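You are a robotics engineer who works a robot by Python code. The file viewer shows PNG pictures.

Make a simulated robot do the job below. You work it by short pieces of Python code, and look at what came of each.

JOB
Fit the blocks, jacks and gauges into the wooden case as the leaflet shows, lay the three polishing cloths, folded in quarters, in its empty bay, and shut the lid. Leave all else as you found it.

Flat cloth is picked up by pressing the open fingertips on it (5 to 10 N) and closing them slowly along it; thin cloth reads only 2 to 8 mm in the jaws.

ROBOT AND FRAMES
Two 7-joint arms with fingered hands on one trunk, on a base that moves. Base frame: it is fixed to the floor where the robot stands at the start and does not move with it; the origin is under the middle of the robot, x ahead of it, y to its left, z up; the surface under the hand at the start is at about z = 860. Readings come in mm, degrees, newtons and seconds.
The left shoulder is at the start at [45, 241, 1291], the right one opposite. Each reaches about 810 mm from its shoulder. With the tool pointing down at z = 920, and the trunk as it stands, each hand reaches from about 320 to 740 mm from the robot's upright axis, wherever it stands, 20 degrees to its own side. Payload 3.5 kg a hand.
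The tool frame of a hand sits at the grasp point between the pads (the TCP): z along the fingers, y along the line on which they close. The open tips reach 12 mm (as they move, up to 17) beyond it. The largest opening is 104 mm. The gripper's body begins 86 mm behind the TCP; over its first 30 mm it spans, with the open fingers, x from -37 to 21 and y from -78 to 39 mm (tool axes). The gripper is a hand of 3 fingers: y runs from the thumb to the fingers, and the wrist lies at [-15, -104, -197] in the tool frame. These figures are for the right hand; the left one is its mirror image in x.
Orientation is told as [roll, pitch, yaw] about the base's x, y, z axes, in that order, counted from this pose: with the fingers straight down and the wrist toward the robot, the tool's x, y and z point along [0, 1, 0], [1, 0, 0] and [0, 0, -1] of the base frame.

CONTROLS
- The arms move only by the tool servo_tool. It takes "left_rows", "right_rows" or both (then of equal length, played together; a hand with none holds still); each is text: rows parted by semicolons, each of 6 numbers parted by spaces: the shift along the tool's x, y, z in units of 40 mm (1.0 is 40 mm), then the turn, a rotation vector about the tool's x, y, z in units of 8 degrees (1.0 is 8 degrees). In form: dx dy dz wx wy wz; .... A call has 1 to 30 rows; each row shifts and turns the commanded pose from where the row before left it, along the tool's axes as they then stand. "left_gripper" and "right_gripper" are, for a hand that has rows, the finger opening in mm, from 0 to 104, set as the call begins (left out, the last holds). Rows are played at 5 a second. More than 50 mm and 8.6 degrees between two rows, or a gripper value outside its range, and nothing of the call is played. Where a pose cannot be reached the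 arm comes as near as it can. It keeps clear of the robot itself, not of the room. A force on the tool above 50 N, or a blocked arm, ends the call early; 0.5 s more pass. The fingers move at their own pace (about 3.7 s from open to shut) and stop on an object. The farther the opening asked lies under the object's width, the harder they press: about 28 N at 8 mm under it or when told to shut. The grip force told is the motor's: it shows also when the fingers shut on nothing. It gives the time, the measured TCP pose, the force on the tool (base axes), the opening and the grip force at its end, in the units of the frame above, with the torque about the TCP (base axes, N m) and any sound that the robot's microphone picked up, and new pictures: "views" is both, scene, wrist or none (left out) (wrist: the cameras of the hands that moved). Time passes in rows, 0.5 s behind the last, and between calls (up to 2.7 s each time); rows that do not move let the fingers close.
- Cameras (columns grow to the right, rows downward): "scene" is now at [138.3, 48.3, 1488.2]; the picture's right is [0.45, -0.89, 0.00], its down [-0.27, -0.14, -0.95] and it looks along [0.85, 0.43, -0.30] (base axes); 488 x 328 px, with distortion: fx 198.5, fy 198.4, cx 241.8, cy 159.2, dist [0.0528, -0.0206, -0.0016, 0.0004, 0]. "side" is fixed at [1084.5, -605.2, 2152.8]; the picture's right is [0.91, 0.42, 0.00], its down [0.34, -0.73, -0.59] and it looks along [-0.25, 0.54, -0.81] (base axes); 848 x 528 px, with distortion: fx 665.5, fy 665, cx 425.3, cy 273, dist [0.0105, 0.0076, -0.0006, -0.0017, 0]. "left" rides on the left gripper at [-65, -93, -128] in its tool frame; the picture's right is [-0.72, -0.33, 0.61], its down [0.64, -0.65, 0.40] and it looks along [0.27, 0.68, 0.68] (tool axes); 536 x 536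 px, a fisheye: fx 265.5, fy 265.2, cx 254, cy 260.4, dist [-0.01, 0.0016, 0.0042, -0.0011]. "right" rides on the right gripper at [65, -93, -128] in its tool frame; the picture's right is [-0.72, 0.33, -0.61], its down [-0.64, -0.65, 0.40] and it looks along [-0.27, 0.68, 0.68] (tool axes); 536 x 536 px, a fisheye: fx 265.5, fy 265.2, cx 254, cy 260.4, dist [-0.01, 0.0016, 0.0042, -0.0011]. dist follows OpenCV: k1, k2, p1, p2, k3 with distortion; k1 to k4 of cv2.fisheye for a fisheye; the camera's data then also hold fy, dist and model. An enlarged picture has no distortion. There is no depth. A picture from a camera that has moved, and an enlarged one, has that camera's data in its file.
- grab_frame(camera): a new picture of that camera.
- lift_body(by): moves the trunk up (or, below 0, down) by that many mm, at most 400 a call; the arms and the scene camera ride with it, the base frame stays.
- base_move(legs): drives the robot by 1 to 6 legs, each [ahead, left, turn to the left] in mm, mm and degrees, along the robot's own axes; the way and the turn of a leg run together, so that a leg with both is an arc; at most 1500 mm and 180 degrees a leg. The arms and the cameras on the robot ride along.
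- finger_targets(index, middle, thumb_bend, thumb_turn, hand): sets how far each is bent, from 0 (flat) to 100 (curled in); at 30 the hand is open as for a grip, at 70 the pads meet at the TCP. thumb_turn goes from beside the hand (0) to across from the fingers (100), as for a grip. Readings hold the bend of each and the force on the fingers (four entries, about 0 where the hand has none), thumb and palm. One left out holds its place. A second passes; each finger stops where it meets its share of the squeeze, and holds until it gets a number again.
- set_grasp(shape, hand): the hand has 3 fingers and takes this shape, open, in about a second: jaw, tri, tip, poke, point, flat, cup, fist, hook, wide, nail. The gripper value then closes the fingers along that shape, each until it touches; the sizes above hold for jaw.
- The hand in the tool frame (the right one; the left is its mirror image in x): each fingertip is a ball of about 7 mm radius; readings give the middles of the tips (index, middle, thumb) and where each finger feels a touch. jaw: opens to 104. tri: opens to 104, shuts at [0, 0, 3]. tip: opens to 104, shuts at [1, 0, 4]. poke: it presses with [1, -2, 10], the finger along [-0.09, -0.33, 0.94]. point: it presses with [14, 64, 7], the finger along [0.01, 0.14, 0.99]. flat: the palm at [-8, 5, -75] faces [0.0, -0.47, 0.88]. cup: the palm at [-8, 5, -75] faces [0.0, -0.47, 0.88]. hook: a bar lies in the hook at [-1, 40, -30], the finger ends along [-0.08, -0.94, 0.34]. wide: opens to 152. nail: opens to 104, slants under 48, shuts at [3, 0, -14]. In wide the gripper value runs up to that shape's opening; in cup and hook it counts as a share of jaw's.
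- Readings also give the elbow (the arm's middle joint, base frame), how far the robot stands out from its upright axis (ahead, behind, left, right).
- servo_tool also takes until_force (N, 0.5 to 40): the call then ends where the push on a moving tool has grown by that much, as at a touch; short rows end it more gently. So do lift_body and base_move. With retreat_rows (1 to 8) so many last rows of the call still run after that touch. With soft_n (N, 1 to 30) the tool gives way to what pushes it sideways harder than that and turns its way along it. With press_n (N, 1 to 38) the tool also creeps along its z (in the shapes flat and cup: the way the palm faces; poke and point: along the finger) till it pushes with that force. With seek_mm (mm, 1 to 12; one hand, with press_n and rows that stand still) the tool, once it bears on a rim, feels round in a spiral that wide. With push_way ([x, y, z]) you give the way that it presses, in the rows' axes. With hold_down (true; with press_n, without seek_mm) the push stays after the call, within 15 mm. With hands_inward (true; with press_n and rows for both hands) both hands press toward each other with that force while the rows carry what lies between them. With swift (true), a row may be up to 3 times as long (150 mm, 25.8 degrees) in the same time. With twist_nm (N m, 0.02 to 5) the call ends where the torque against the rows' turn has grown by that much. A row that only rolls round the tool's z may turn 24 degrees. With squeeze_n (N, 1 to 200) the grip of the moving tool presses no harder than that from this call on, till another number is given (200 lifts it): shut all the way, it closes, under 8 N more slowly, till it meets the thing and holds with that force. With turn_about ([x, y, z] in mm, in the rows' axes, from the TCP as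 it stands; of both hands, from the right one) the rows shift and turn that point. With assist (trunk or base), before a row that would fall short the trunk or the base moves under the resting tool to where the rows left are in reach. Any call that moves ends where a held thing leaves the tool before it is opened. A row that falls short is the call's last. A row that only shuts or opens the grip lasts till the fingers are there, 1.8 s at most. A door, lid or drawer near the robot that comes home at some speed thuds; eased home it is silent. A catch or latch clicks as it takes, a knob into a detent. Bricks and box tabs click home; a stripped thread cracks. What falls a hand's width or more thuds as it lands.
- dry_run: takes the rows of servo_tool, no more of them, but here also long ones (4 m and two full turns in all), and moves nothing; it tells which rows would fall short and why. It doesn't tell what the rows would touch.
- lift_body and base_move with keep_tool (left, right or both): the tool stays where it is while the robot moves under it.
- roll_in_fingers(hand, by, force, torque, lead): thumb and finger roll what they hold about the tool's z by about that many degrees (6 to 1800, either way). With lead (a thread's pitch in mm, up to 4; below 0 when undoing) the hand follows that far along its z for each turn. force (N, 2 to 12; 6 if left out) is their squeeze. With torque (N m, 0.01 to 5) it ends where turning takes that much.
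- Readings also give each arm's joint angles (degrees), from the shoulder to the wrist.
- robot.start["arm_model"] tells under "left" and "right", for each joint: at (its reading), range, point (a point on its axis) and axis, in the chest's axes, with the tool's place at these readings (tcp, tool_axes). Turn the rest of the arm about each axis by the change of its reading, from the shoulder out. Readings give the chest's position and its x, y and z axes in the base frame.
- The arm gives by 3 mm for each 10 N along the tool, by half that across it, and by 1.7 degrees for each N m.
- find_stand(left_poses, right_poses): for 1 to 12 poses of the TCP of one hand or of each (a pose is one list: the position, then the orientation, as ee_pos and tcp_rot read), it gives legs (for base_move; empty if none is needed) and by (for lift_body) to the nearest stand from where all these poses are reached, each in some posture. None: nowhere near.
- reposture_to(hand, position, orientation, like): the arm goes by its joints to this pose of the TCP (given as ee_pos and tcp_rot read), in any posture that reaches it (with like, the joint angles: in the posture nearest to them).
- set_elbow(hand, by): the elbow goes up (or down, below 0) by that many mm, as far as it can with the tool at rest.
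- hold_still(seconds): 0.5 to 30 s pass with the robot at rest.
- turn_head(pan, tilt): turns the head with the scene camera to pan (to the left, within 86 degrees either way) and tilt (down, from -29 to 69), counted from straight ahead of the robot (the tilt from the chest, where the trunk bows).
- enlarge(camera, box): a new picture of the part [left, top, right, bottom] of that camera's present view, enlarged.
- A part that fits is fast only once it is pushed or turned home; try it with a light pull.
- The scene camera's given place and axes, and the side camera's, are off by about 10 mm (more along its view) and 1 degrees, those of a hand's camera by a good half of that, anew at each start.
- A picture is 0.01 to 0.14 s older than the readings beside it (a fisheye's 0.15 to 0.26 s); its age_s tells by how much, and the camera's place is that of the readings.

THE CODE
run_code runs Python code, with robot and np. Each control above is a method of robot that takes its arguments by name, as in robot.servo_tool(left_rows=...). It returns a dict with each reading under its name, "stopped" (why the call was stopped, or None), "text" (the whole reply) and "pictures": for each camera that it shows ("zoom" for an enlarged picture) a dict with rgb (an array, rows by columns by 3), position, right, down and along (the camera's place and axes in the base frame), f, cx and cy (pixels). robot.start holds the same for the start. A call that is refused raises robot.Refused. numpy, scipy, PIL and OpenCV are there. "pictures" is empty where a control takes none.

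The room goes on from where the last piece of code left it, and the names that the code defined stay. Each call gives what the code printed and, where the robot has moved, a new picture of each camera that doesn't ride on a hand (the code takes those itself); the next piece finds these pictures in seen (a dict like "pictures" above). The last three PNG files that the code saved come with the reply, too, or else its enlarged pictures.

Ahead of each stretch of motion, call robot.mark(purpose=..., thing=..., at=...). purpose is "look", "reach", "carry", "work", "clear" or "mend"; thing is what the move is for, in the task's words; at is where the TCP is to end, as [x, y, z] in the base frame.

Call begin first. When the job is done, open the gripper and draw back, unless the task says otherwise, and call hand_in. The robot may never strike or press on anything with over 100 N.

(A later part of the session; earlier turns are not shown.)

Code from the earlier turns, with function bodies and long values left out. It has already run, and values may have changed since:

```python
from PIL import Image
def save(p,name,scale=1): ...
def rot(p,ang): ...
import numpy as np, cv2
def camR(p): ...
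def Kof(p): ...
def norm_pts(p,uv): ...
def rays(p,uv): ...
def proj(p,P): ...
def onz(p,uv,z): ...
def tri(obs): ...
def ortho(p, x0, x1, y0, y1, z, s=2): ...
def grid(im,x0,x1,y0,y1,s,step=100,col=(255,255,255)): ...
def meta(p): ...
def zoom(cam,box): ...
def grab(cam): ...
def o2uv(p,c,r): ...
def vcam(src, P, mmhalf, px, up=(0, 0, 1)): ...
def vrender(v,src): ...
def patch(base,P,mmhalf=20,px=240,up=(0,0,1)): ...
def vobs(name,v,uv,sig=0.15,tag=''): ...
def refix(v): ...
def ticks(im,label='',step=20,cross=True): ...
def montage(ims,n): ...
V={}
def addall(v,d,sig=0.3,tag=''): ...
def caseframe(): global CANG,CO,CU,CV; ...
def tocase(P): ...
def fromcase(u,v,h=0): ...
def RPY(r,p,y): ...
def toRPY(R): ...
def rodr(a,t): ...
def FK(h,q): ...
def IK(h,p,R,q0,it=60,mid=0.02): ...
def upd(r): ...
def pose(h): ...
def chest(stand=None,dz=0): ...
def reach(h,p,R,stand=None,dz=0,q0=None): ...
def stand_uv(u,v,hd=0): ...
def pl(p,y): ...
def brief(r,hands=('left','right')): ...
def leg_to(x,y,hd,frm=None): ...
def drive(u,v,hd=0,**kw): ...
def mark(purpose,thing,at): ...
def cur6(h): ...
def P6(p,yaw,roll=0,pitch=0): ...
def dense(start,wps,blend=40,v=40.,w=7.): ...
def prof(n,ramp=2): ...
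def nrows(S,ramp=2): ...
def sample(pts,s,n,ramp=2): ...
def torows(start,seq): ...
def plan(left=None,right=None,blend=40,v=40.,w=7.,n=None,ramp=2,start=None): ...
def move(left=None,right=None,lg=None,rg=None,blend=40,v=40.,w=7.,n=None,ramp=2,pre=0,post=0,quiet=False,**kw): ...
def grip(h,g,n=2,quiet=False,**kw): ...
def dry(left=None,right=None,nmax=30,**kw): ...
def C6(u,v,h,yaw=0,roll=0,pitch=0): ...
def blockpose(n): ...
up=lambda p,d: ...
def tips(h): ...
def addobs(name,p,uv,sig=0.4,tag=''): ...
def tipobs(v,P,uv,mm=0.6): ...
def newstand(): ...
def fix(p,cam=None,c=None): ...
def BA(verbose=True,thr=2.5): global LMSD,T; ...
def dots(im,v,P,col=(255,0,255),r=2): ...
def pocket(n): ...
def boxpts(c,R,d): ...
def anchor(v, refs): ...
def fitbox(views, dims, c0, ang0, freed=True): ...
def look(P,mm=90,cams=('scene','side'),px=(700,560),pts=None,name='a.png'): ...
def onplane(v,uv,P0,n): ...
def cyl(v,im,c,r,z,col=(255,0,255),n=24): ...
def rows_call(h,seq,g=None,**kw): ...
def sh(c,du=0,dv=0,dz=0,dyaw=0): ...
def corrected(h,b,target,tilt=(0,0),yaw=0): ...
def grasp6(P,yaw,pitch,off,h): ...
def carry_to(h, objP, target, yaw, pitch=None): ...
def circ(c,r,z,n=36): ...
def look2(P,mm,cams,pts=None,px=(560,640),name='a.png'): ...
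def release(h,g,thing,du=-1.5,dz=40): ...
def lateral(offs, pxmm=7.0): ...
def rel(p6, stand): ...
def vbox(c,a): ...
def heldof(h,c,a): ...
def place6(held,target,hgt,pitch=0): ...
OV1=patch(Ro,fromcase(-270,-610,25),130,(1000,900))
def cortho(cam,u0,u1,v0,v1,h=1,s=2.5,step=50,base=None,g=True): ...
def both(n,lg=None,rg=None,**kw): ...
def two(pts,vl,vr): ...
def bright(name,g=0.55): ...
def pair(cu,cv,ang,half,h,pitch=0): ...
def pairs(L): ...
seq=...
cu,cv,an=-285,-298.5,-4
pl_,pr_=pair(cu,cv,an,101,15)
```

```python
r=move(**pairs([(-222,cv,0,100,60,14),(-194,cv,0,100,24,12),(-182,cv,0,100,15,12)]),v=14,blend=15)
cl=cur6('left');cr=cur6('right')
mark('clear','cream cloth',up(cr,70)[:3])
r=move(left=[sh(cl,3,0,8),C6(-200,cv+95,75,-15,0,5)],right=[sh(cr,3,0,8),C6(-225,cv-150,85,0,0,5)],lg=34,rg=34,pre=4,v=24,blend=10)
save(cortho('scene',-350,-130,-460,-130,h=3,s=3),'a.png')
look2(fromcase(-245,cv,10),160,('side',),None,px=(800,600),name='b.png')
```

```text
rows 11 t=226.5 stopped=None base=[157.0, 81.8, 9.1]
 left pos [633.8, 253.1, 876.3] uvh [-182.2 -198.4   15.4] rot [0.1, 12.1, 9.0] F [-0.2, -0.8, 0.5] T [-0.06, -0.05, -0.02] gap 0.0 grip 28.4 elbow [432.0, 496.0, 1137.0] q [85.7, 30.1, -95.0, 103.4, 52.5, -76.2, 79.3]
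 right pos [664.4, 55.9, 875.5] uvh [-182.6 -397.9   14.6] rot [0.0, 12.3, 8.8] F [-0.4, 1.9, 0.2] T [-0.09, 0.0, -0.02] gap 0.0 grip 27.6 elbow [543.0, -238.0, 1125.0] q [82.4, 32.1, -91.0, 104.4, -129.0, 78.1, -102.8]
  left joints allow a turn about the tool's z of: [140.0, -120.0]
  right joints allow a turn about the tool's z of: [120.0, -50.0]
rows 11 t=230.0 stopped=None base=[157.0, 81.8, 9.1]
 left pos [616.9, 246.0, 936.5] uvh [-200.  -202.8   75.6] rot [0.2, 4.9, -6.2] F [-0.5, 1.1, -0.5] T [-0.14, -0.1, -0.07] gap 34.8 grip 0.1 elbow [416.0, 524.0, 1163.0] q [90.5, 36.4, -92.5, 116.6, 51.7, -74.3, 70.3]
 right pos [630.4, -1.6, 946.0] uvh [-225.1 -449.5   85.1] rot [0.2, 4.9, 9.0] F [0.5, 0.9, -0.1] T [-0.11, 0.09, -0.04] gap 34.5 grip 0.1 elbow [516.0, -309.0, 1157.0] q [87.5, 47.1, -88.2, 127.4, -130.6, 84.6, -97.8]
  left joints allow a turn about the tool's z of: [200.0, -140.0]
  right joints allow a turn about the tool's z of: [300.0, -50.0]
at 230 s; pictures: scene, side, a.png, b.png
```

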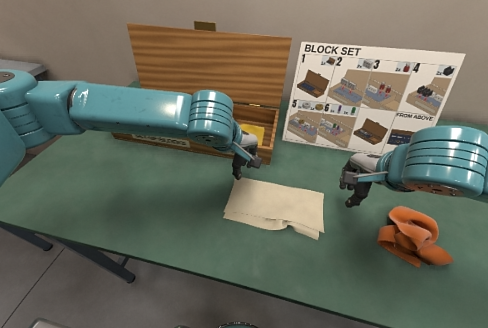

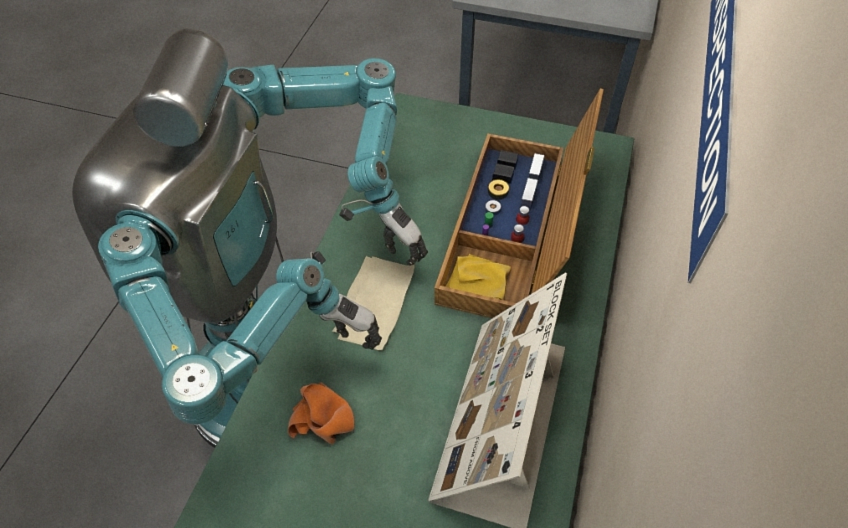

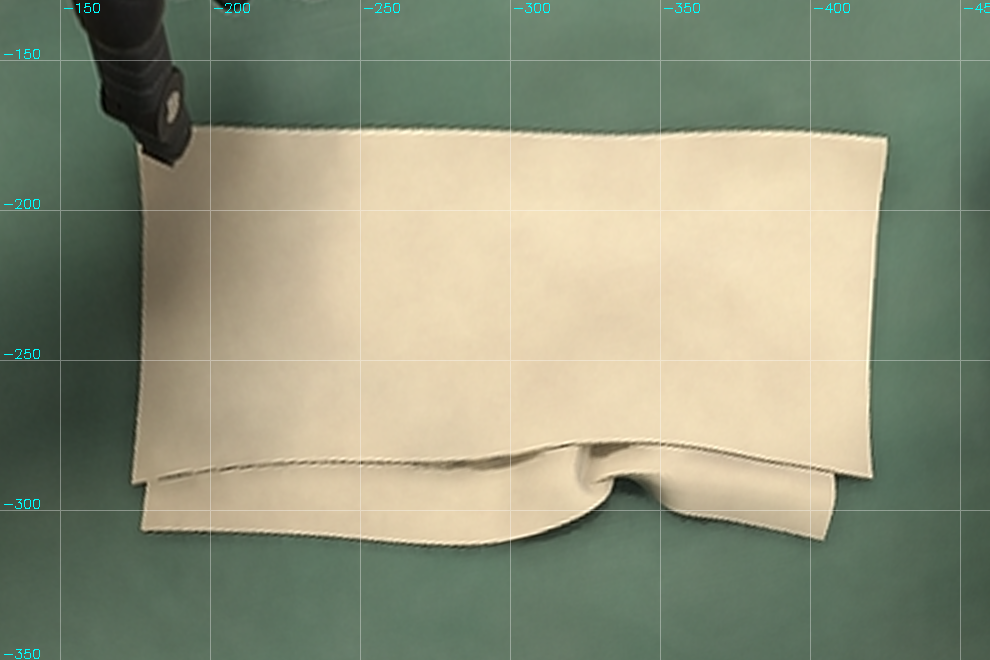

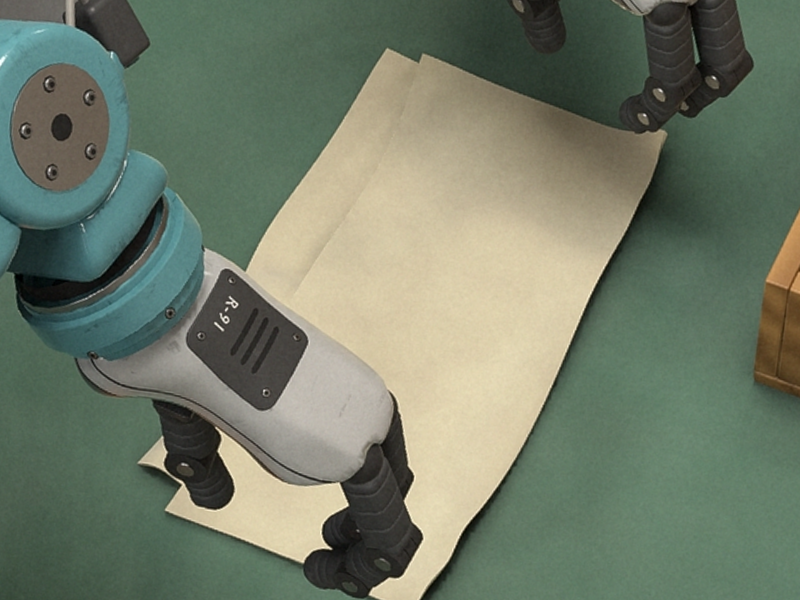

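```python
oc=fromcase(-272,-620,20)
look2(oc,95,('side','scene'),None,px=(850,800),name='a.png'); OS,OC=V['s'],V['c']; bright('a.png',0.8)
look2(oc,100,('right',),None,px=(850,800),name='b.png'); OR=V['r']
im=np.array(Image.fromarray(OV1['rgb']).resize((889,800))); save(np.hstack([OR['rgb'],im]),'b.png'); bright('b.png',0.8)
```

```text
at 230 s; pictures: a.png, b.png
```

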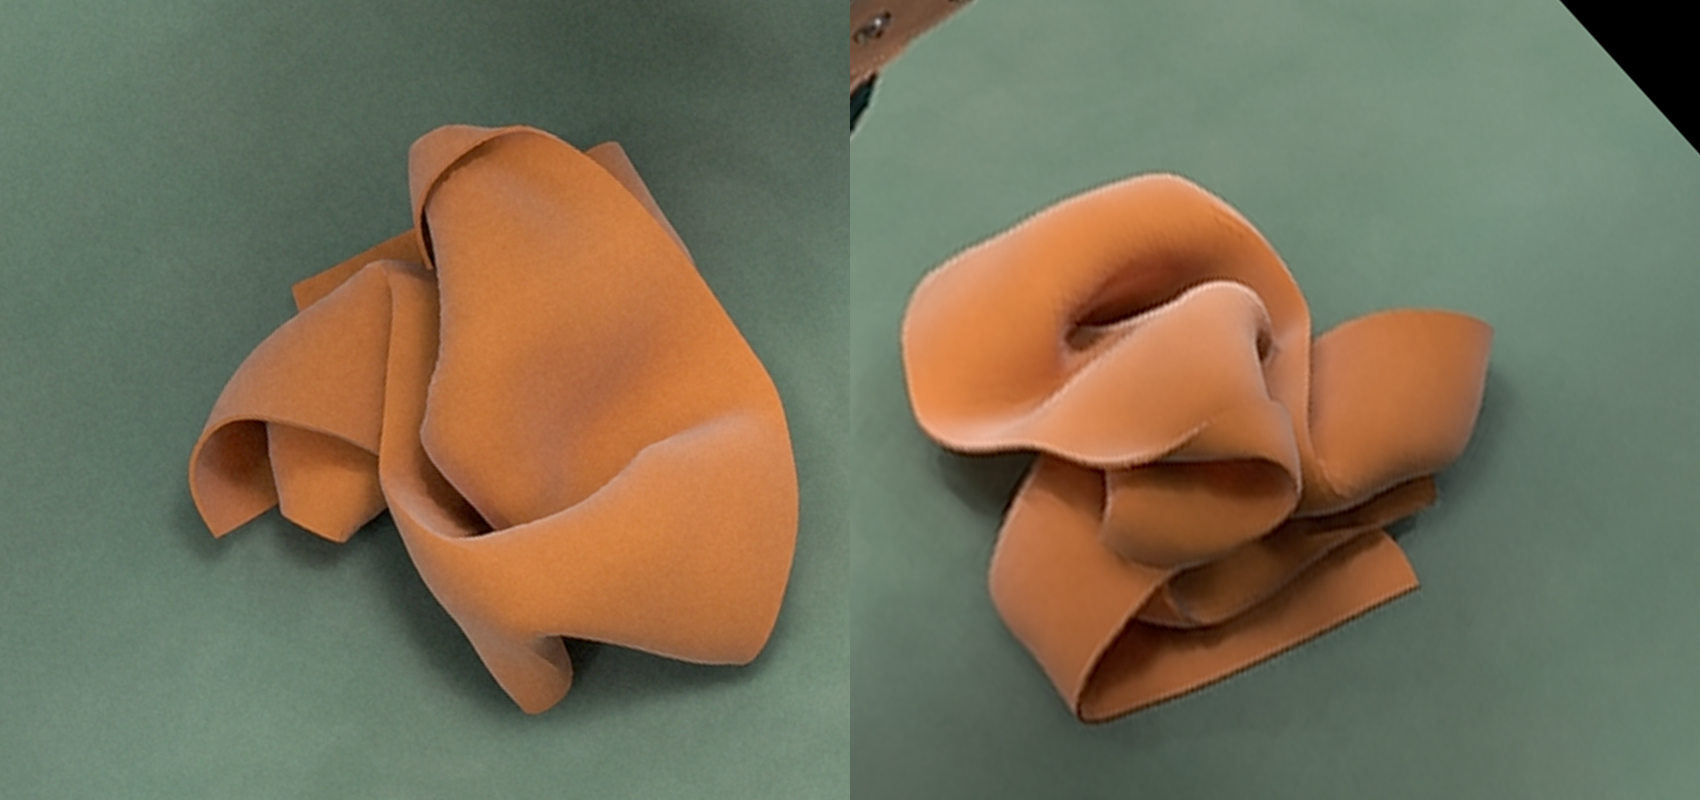

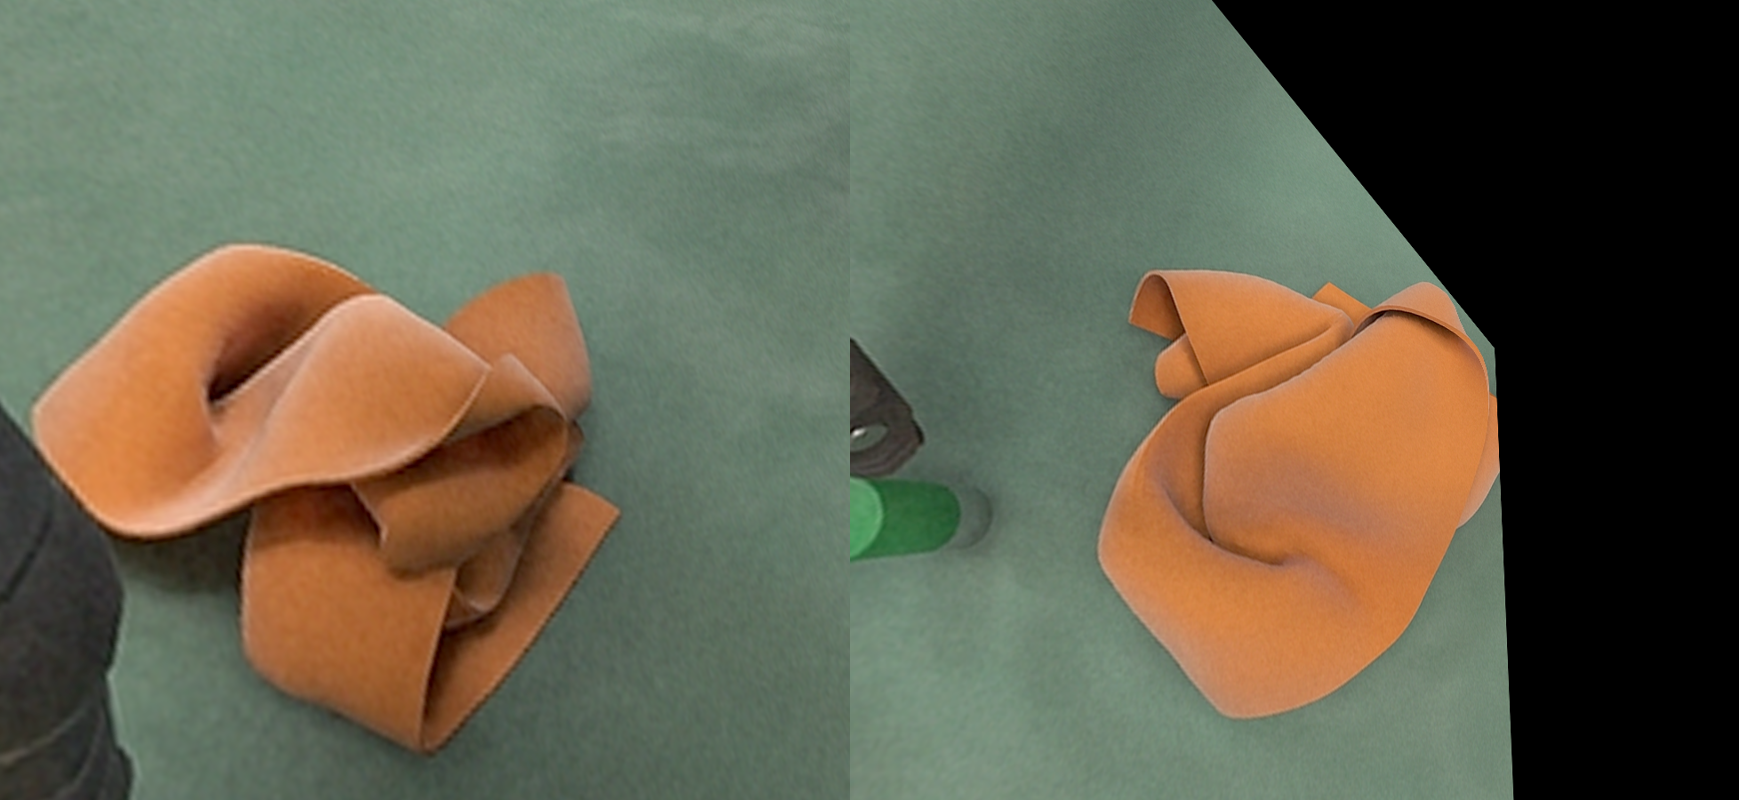

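```python
X,e=tri([(OS,(292,286)),(OC,(570,586)),(OR,(620,514))]); al=X; print('alpha',tocase(X),e)
X,e=tri([(OS,(218,538)),(refix(OV1),(np.array([280,322])/0.889))]); be=X; print('beta',tocase(X),e,proj(OC,X))
look2(fromcase(-318,-625,12),68,('scene',),None,px=(1300,800),name='a.png'); bright('a.png',0.6)
look2(fromcase(-318,-610,12),60,('right',),None,px=(1100,800),name='b.png'); bright('b.png',0.6)
```

```text
alpha [-319.9 -608.3   -0.2] [0.3, 0.3, 0.1]
beta [-290.2 -670.     4.7] [0.9, 0.9] [[611.  351.9]]
at 230 s; pictures: a.png, b.png
```

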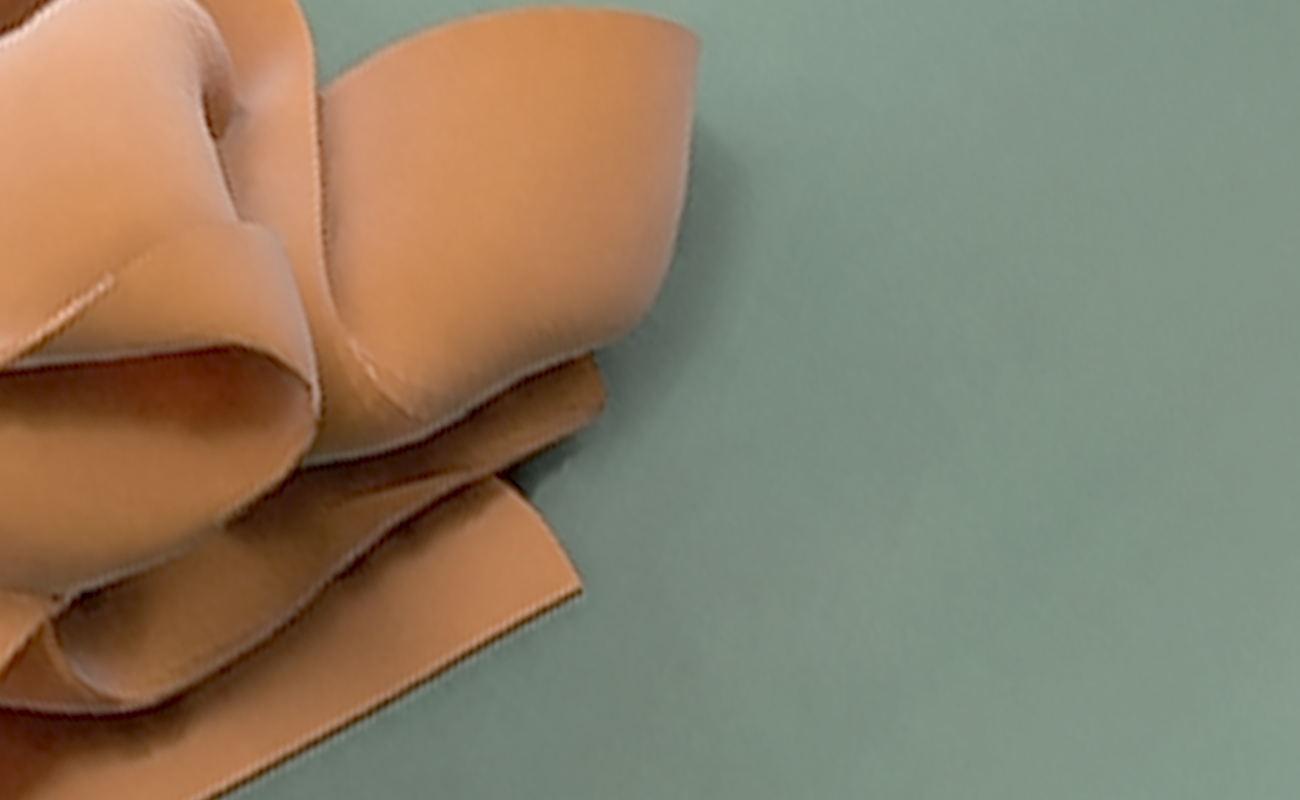

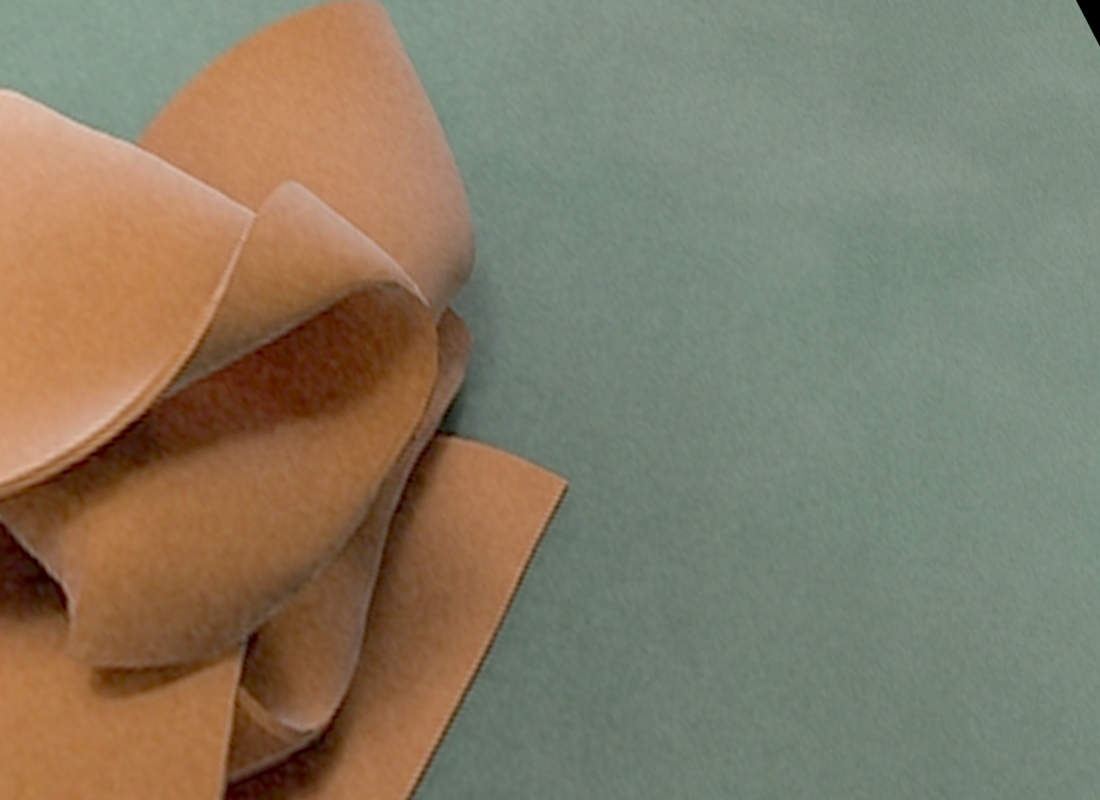

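```python
g2=C6(-241,-299,16,-90); rw=C6(-290,-665,110,-10)
r=dry(left=[up(g2,50),g2,up(g2,125),C6(-190,-178,175,0),C6(-40,-172,90,0),C6(38,-172,40,20,0,-5)],right=[rw]*6,nmax=29)
assert 'every row' in r['text']
mark('reach','cream cloth',g2[:3])
r=move(left=[up(g2,45),g2],right=[rw],lg=34,rg=56,blend=30,v=38)
r=grip('left',34,n=3,press_n=8)
mark('work','cream cloth',g2[:3])
r=grip('left',0,n=8,press_n=8)
cl=cur6('left')
r=move(left=up(cl,150),v=20)
look2(fromcase(-250,-299,90),85,('side','scene','left'),None,px=(600,700),name='a.png'); bright('a.png',0.8)
```

```text
left waypoints at rows [8, 9, 12, 22, 26, 30]
right waypoints at rows [23, 23, 23, 23, 23, 23]
every row is in reach
left fingertips at the last pose, as now bent (base frame): [[871.0, 321.0, 898.0], [862.0, 336.0, 898.0], [824.0, 302.0, 895.0]]
right fingertips at the last pose, as now bent (base frame): [[625.0, -219.0, 967.0], [625.0, -236.0, 967.0], [576.0, -224.0, 968.0]]
rows 14 t=233.3 stopped=None base=[157.0, 81.8, 9.1]
 left pos [591.5, 143.6, 876.5] uvh [-241.  -300.    15.6] rot [0.1, -0.3, -80.7] F [-0.2, 0.6, -0.4] T [-0.1, -0.03, 0.03] gap 34.8 grip 0.1 elbow [441.0, 480.0, 1131.0] q [85.0, 26.5, -96.7, 97.0, 92.1, -44.2, -25.1]
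 right pos [600.6, -223.9, 971.7] uvh [-289.2 -664.4  110.8] rot [0.1, 0.1, -0.8] F [0.1, 1.4, -0.2] T [-0.19, 0.02, -0.09] gap 54.8 grip 0.0 elbow [310.0, -445.0, 1199.0] q [85.0, 95.8, -84.8, 140.4, -127.6, 64.8, -116.1]
  left joints allow a turn about the tool's z of: [150.0, -180.0]
  right joints allow a turn about the tool's z of: [310.0, -30.0]
t=234.2 stopped=None base=[157.0, 81.8, 9.1]
 left pos [591.2, 143.0, 872.9] uvh [-241.4 -300.5   12. ] rot [0.2, -0.6, -80.7] F [-1.3, 1.0, 10.0] T [-0.1, -0.1, 0.07] gap 35.0 grip 0.2 elbow [440.0, 480.0, 1128.0] q [84.4, 26.5, -96.8, 96.6, 91.9, -43.7, -25.5]
  left_mean force: [-0.64, 0.62, 4.09]
  right_mean force: [0.19, 1.23, -0.22]
  left joints allow a turn about the tool's z of: [150.0, -180.0]
  tips [[-6.2, 24.3, 3.9], [12.0, 24.6, 3.1], [0.0, -25.7, 2.8]] ff [0.0, 0.0, 0.0, 0.1, 0.1, 0.0]
t=237.6 stopped=None base=[157.0, 81.8, 9.1]
 left pos [591.5, 143.4, 874.2] uvh [-241.  -300.2   13.3] rot [0.2, -0.4, -80.7] F [-0.3, 0.5, 7.5] T [0.01, 0.02, 0.0] gap 0.0 grip 28.2 elbow [441.0, 480.0, 1129.0] q [84.6, 26.5, -96.7, 96.7, 91.9, -44.0, -25.3]
  left_mean force: [-0.47, 0.9, 8.22]
  right_mean force: [0.2, 1.23, -0.23]
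  left joints allow a turn about the tool's z of: [150.0, -180.0]
  tips [[-5.9, 3.0, 3.9], [13.0, 1.2, 3.1], [1.3, -11.2, 2.5]] ff [0.0, 0.0, 0.0, 0.0, 0.0, 0.0]
rows 10 t=239.9 stopped=None base=[157.0, 81.8, 9.1]
 left pos [591.8, 143.6, 1019.6] uvh [-240.7 -300.   158.7] rot [0.0, -0.3, -80.6] F [-0.4, 0.6, -0.6] T [-0.12, -0.06, 0.03] gap 0.0 grip 27.9 elbow [444.0, 489.0, 1201.9] q [98.6, 28.2, -87.4, 101.9, 102.9, -57.1, -19.2]
  left joints allow a turn about the tool's z of: [150.0, -200.0]
at 240 s; pictures: scene, side, a.png
```

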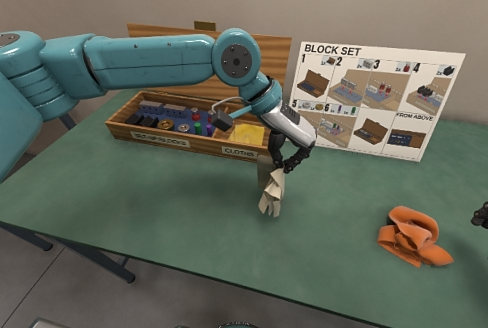

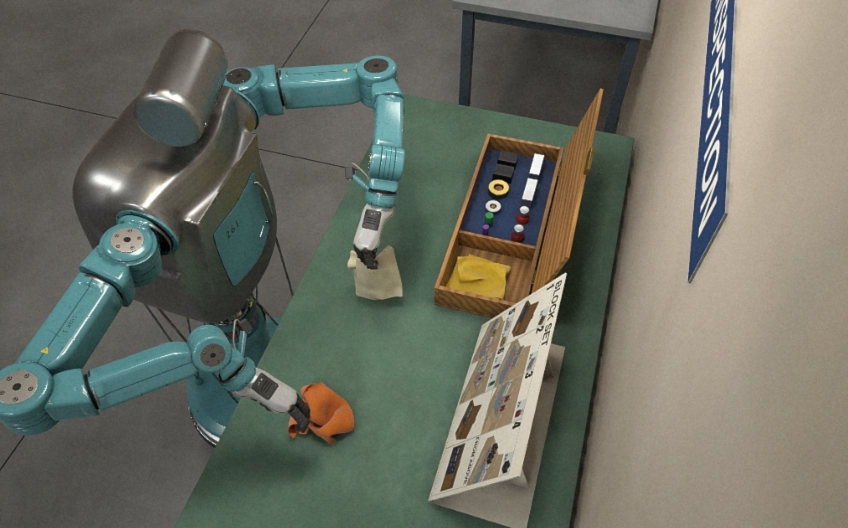

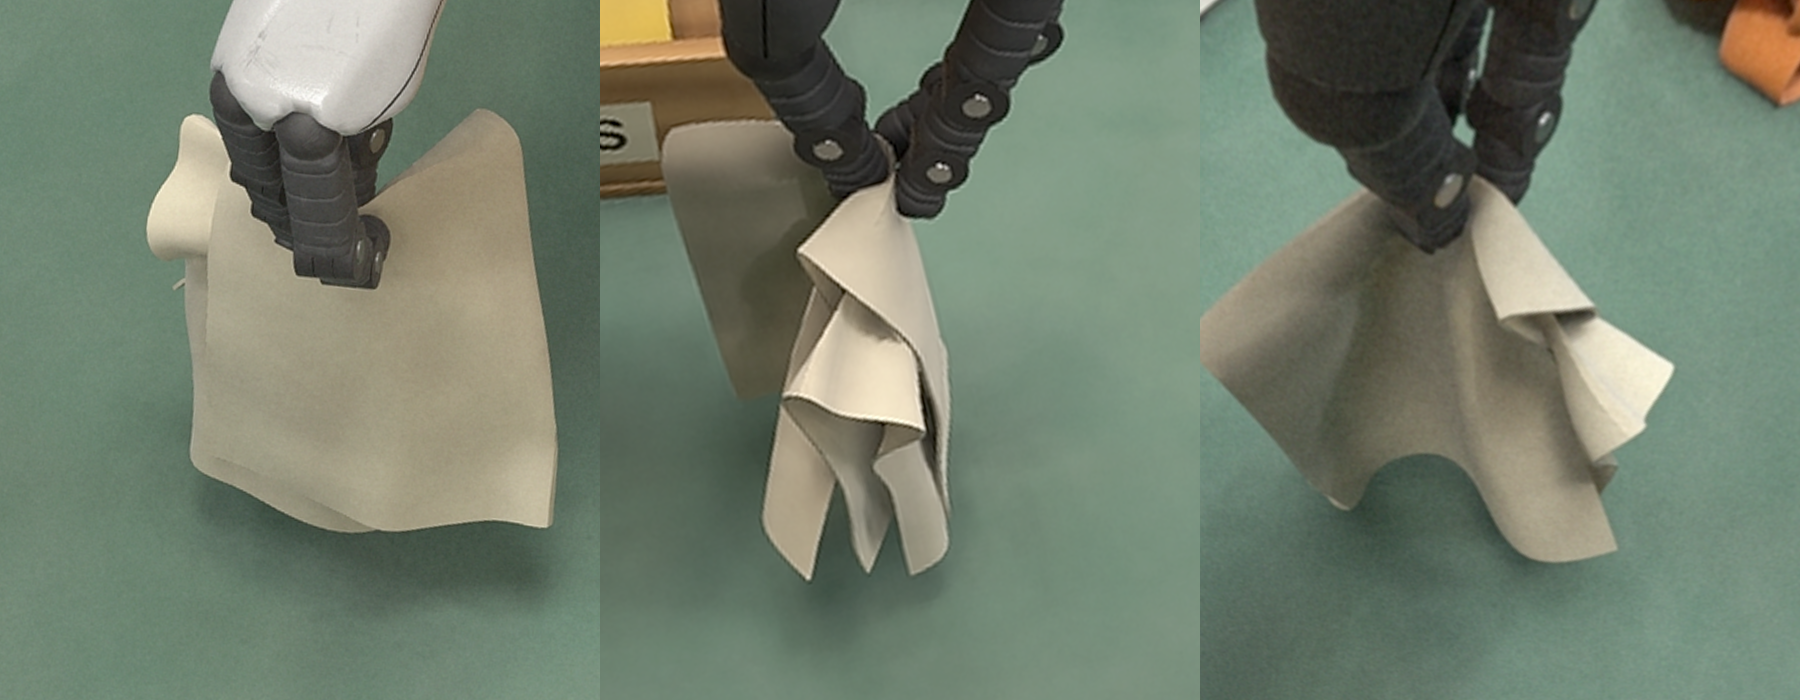

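```python
mark('carry','cream cloth',C6(40,-180,38)[:3])
r=move(left=[C6(-185,-182,172,-5),C6(-120,-180,166,0),C6(-50,-180,136,0),C6(-2,-180,84,0,0,-2)],v=22,w=6,blend=[40,20,20])
look2(fromcase(-40,-176,50),110,('side','scene','left'),None,px=(560,520),name='a.png')
```

```text
rows 26 t=245.9 stopped=None base=[157.0, 81.8, 9.1]
 left pos [809.7, 299.4, 944.7] uvh [  -1.2 -180.    83.8] rot [0.4, -2.0, 8.6] F [-0.4, 0.4, -0.4] T [-0.06, -0.08, -0.02] gap 0.0 grip 28.3 elbow [466.0, 446.0, 1185.0] q [96.5, 19.0, -100.1, 67.2, 59.0, -56.6, 60.5]
  left joints allow a turn about the tool's z of: [60.0, -60.0]
at 246 s; pictures: scene, side, a.png
```

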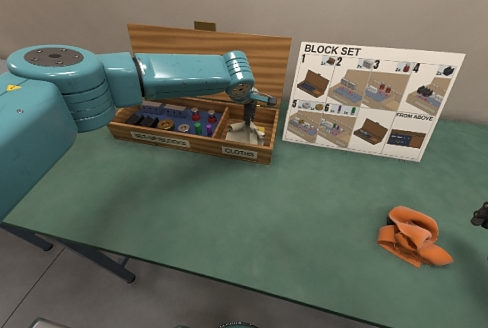

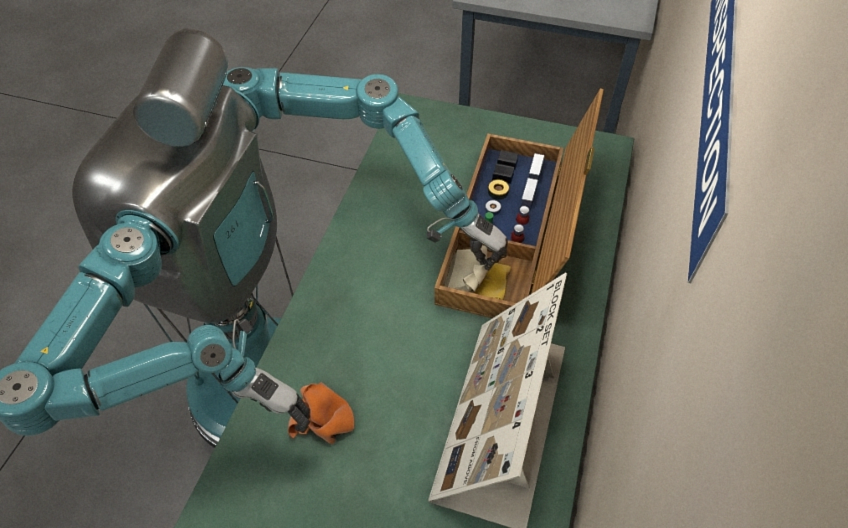

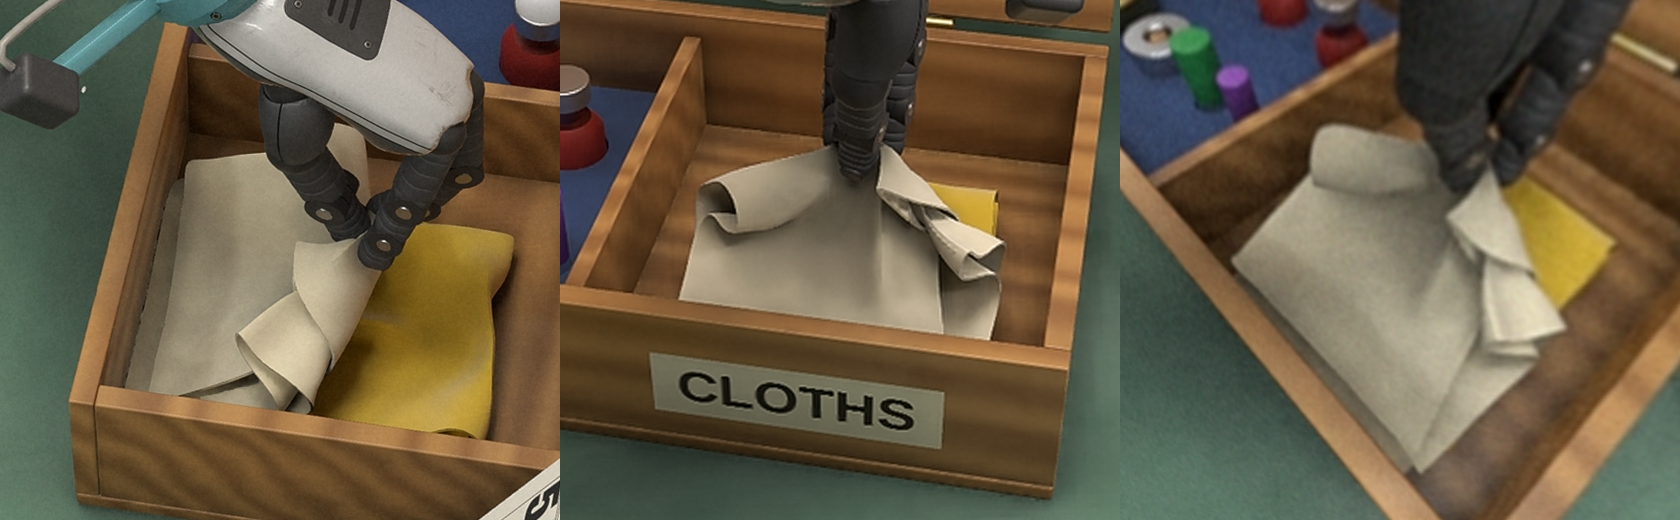

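```python
r=move(left=[C6(26,-178,52,6,0,-1),C6(42,-178,33,10,0,0)],v=12,w=5,blend=12)
look2(fromcase(-10,-176,25),110,('side','scene','left'),None,px=(560,520),name='a.png')
```

```text
rows 8 t=248.1 stopped=None base=[157.0, 81.8, 9.1]
 left pos [851.4, 307.8, 894.2] uvh [  41.3 -178.2   33.3] rot [-0.4, -0.1, 18.8] F [-0.8, 0.1, 0.0] T [-0.02, -0.11, 0.01] gap 0.0 grip 27.9 elbow [483.0, 365.0, 1147.0] q [88.9, 3.2, -97.5, 34.0, 62.2, -52.3, 53.9]
  left joints allow a turn about the tool's z of: [30.0, -10.0]
at 248 s; pictures: scene, side, a.png
```

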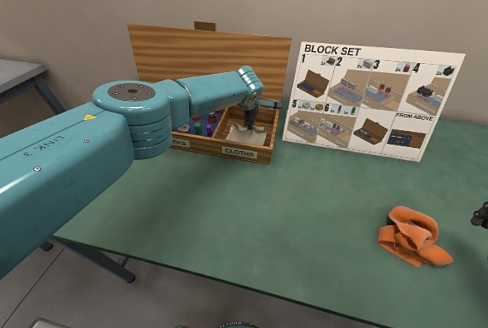

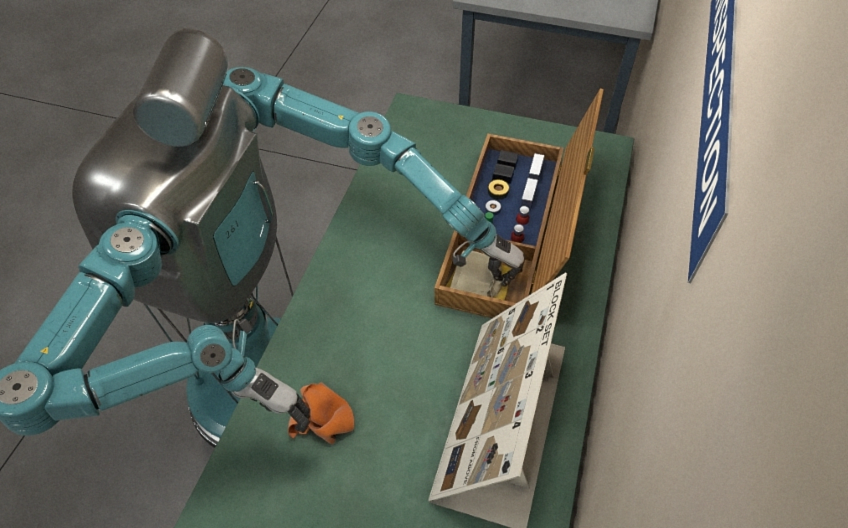

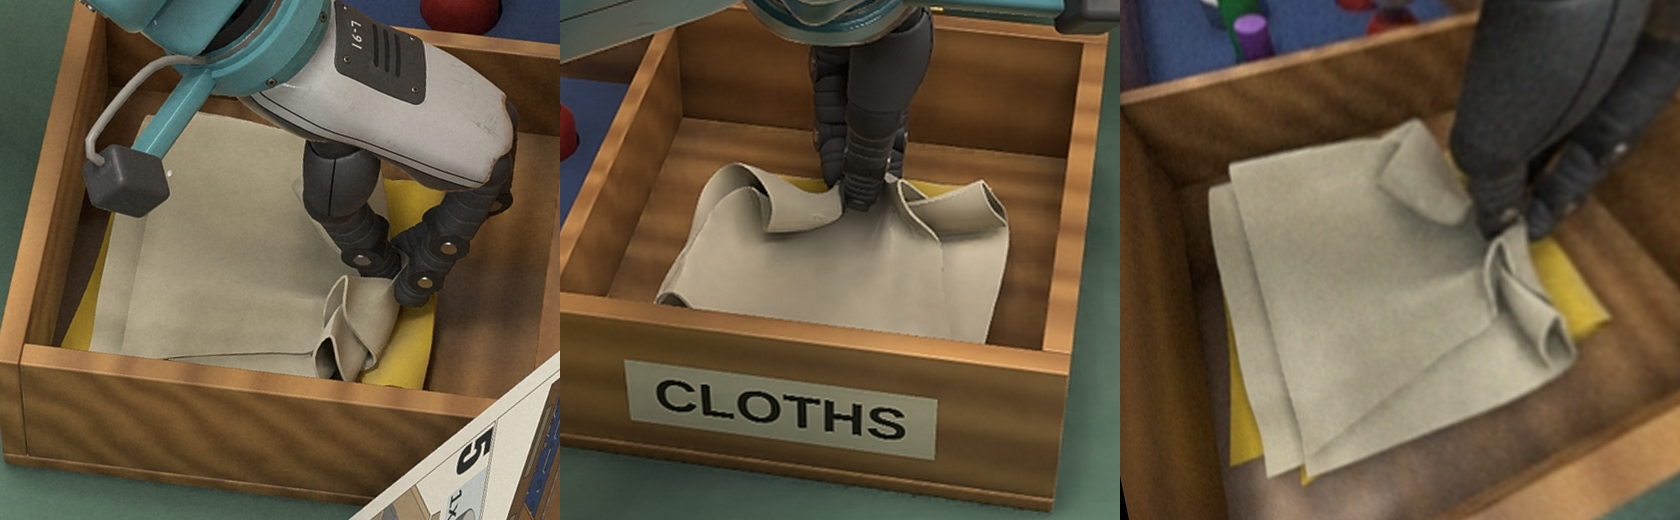

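```python
cl=cur6('left'); mark('clear','cream cloth',sh(cl,0,0,45)[:3])
r=move(left=[sh(cl,4,0,8),sh(cl,6,0,45)],lg=22,pre=3,v=15,blend=5)
look2(fromcase(0,-176,25),100,('side','scene','left'),None,px=(560,520),name='a.png')
```

```text
rows 9 t=250.9 stopped=None base=[157.0, 81.8, 9.1]
 left pos [857.9, 308.8, 939.4] uvh [  47.9 -178.2   78.5] rot [-0.4, -0.1, 18.8] F [-1.0, 0.7, -1.4] T [-0.07, -0.23, -0.07] gap 23.8 grip 0.1 elbow [486.0, 367.0, 1169.0] q [92.8, 3.6, -94.8, 34.6, 63.6, -56.5, 51.0]
  left joints allow a turn about the tool's z of: [30.0, -10.0]
at 251 s; pictures: scene, side, a.png
```

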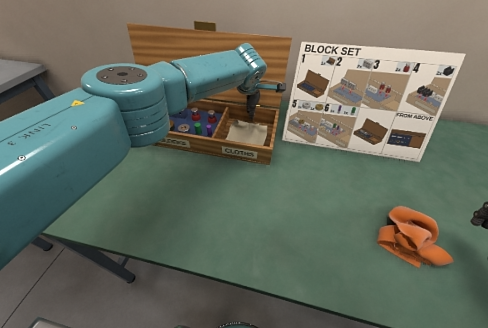

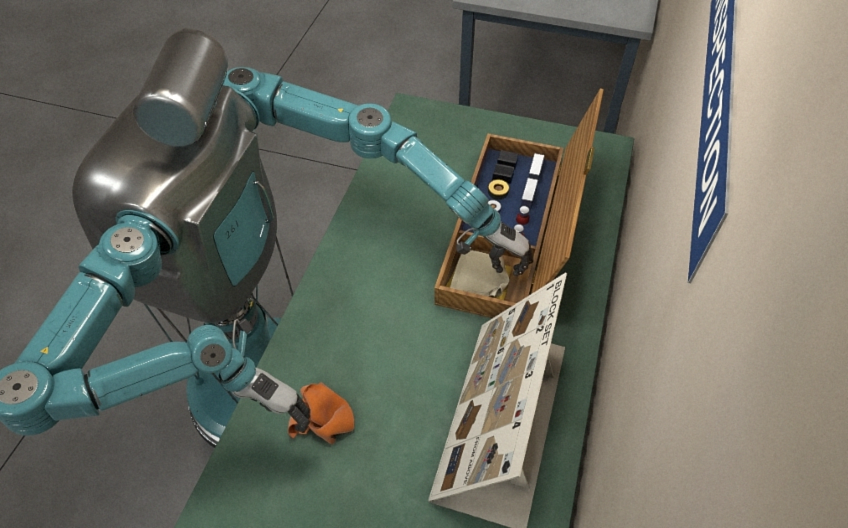

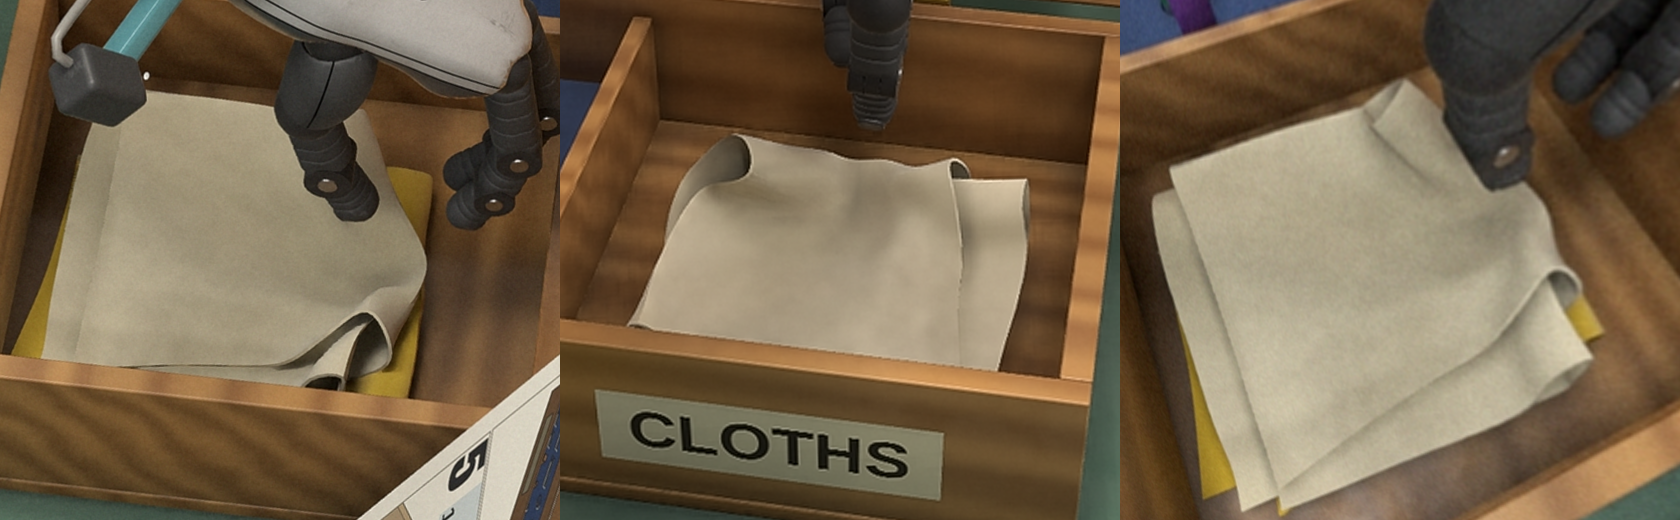

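```python
vc,vl=V['c'],V['l']
for a,b in (((190,165),(252,128)),((175,135),(281,79)),((115,190),(243,105)),((400,160),(437,268)),((70,326),(50,168))):
    X,e=tri([(vc,a),(vl,b)]); print(tocase(X),e)
look2(fromcase(20,-130,25),45,('scene','left'),None,px=(600,520),name='a.png')
```

```text
[   5.4 -143.4   58.7] [0.3, 0.3]
[  20.3 -133.6   61.8] [1.8, 1.8]
[  13.6 -113.6   36.3] [1.1, 1.1]
[  37.4 -211.6   47.8] [2.3, 2.3]
[ -61.9 -115.7   39.2] [0.9, 0.9]
at 251 s; pictures: a.png
```

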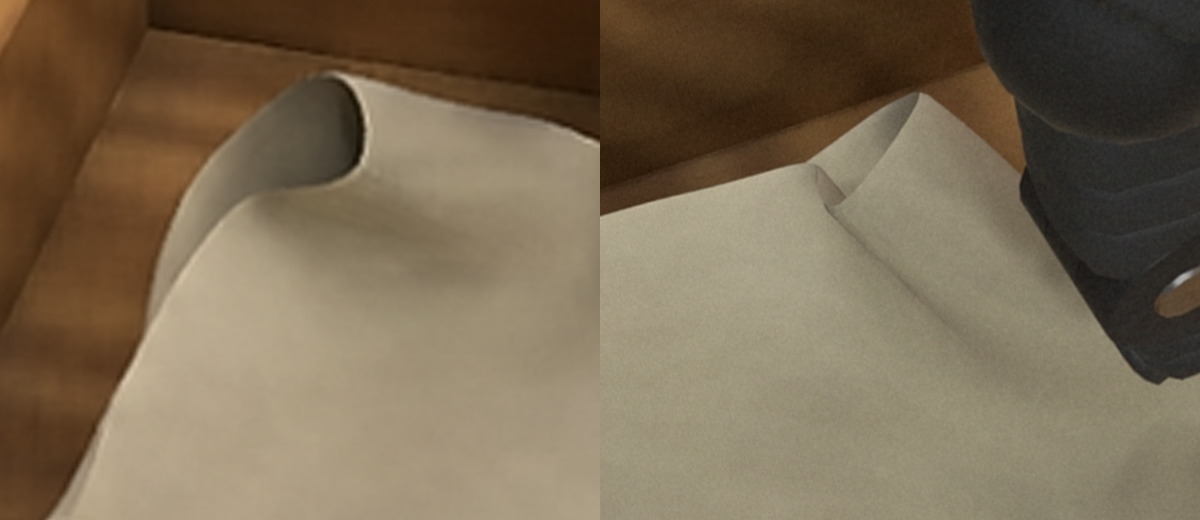

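```python
mark('work','cream cloth',C6(36,-126,44)[:3])
r=move(left=[C6(-14,-156,82,5),C6(-12,-154,52,5),C6(36,-126,44,5),C6(34,-128,95,5)],lg=0,v=14,blend=[15,6,4],until_force=6)
look2(fromcase(0,-170,25),100,('side','scene','left'),None,px=(560,520),name='a.png')
```

```text
rows 17 t=259.1 stopped=None base=[157.0, 81.8, 9.1]
 left pos [835.8, 355.8, 955.9] uvh [  33.4 -128.4   95. ] rot [-0.1, 0.4, 14.5] F [-0.6, 0.4, -0.2] T [-0.05, -0.11, -0.04] gap 0.0 grip 3.1 elbow [470.0, 437.0, 1184.0] q [96.1, 17.2, -96.7, 51.9, 66.1, -56.8, 49.6]
  left joints allow a turn about the tool's z of: [40.0, -40.0]
at 259 s; pictures: scene, side, a.png
```

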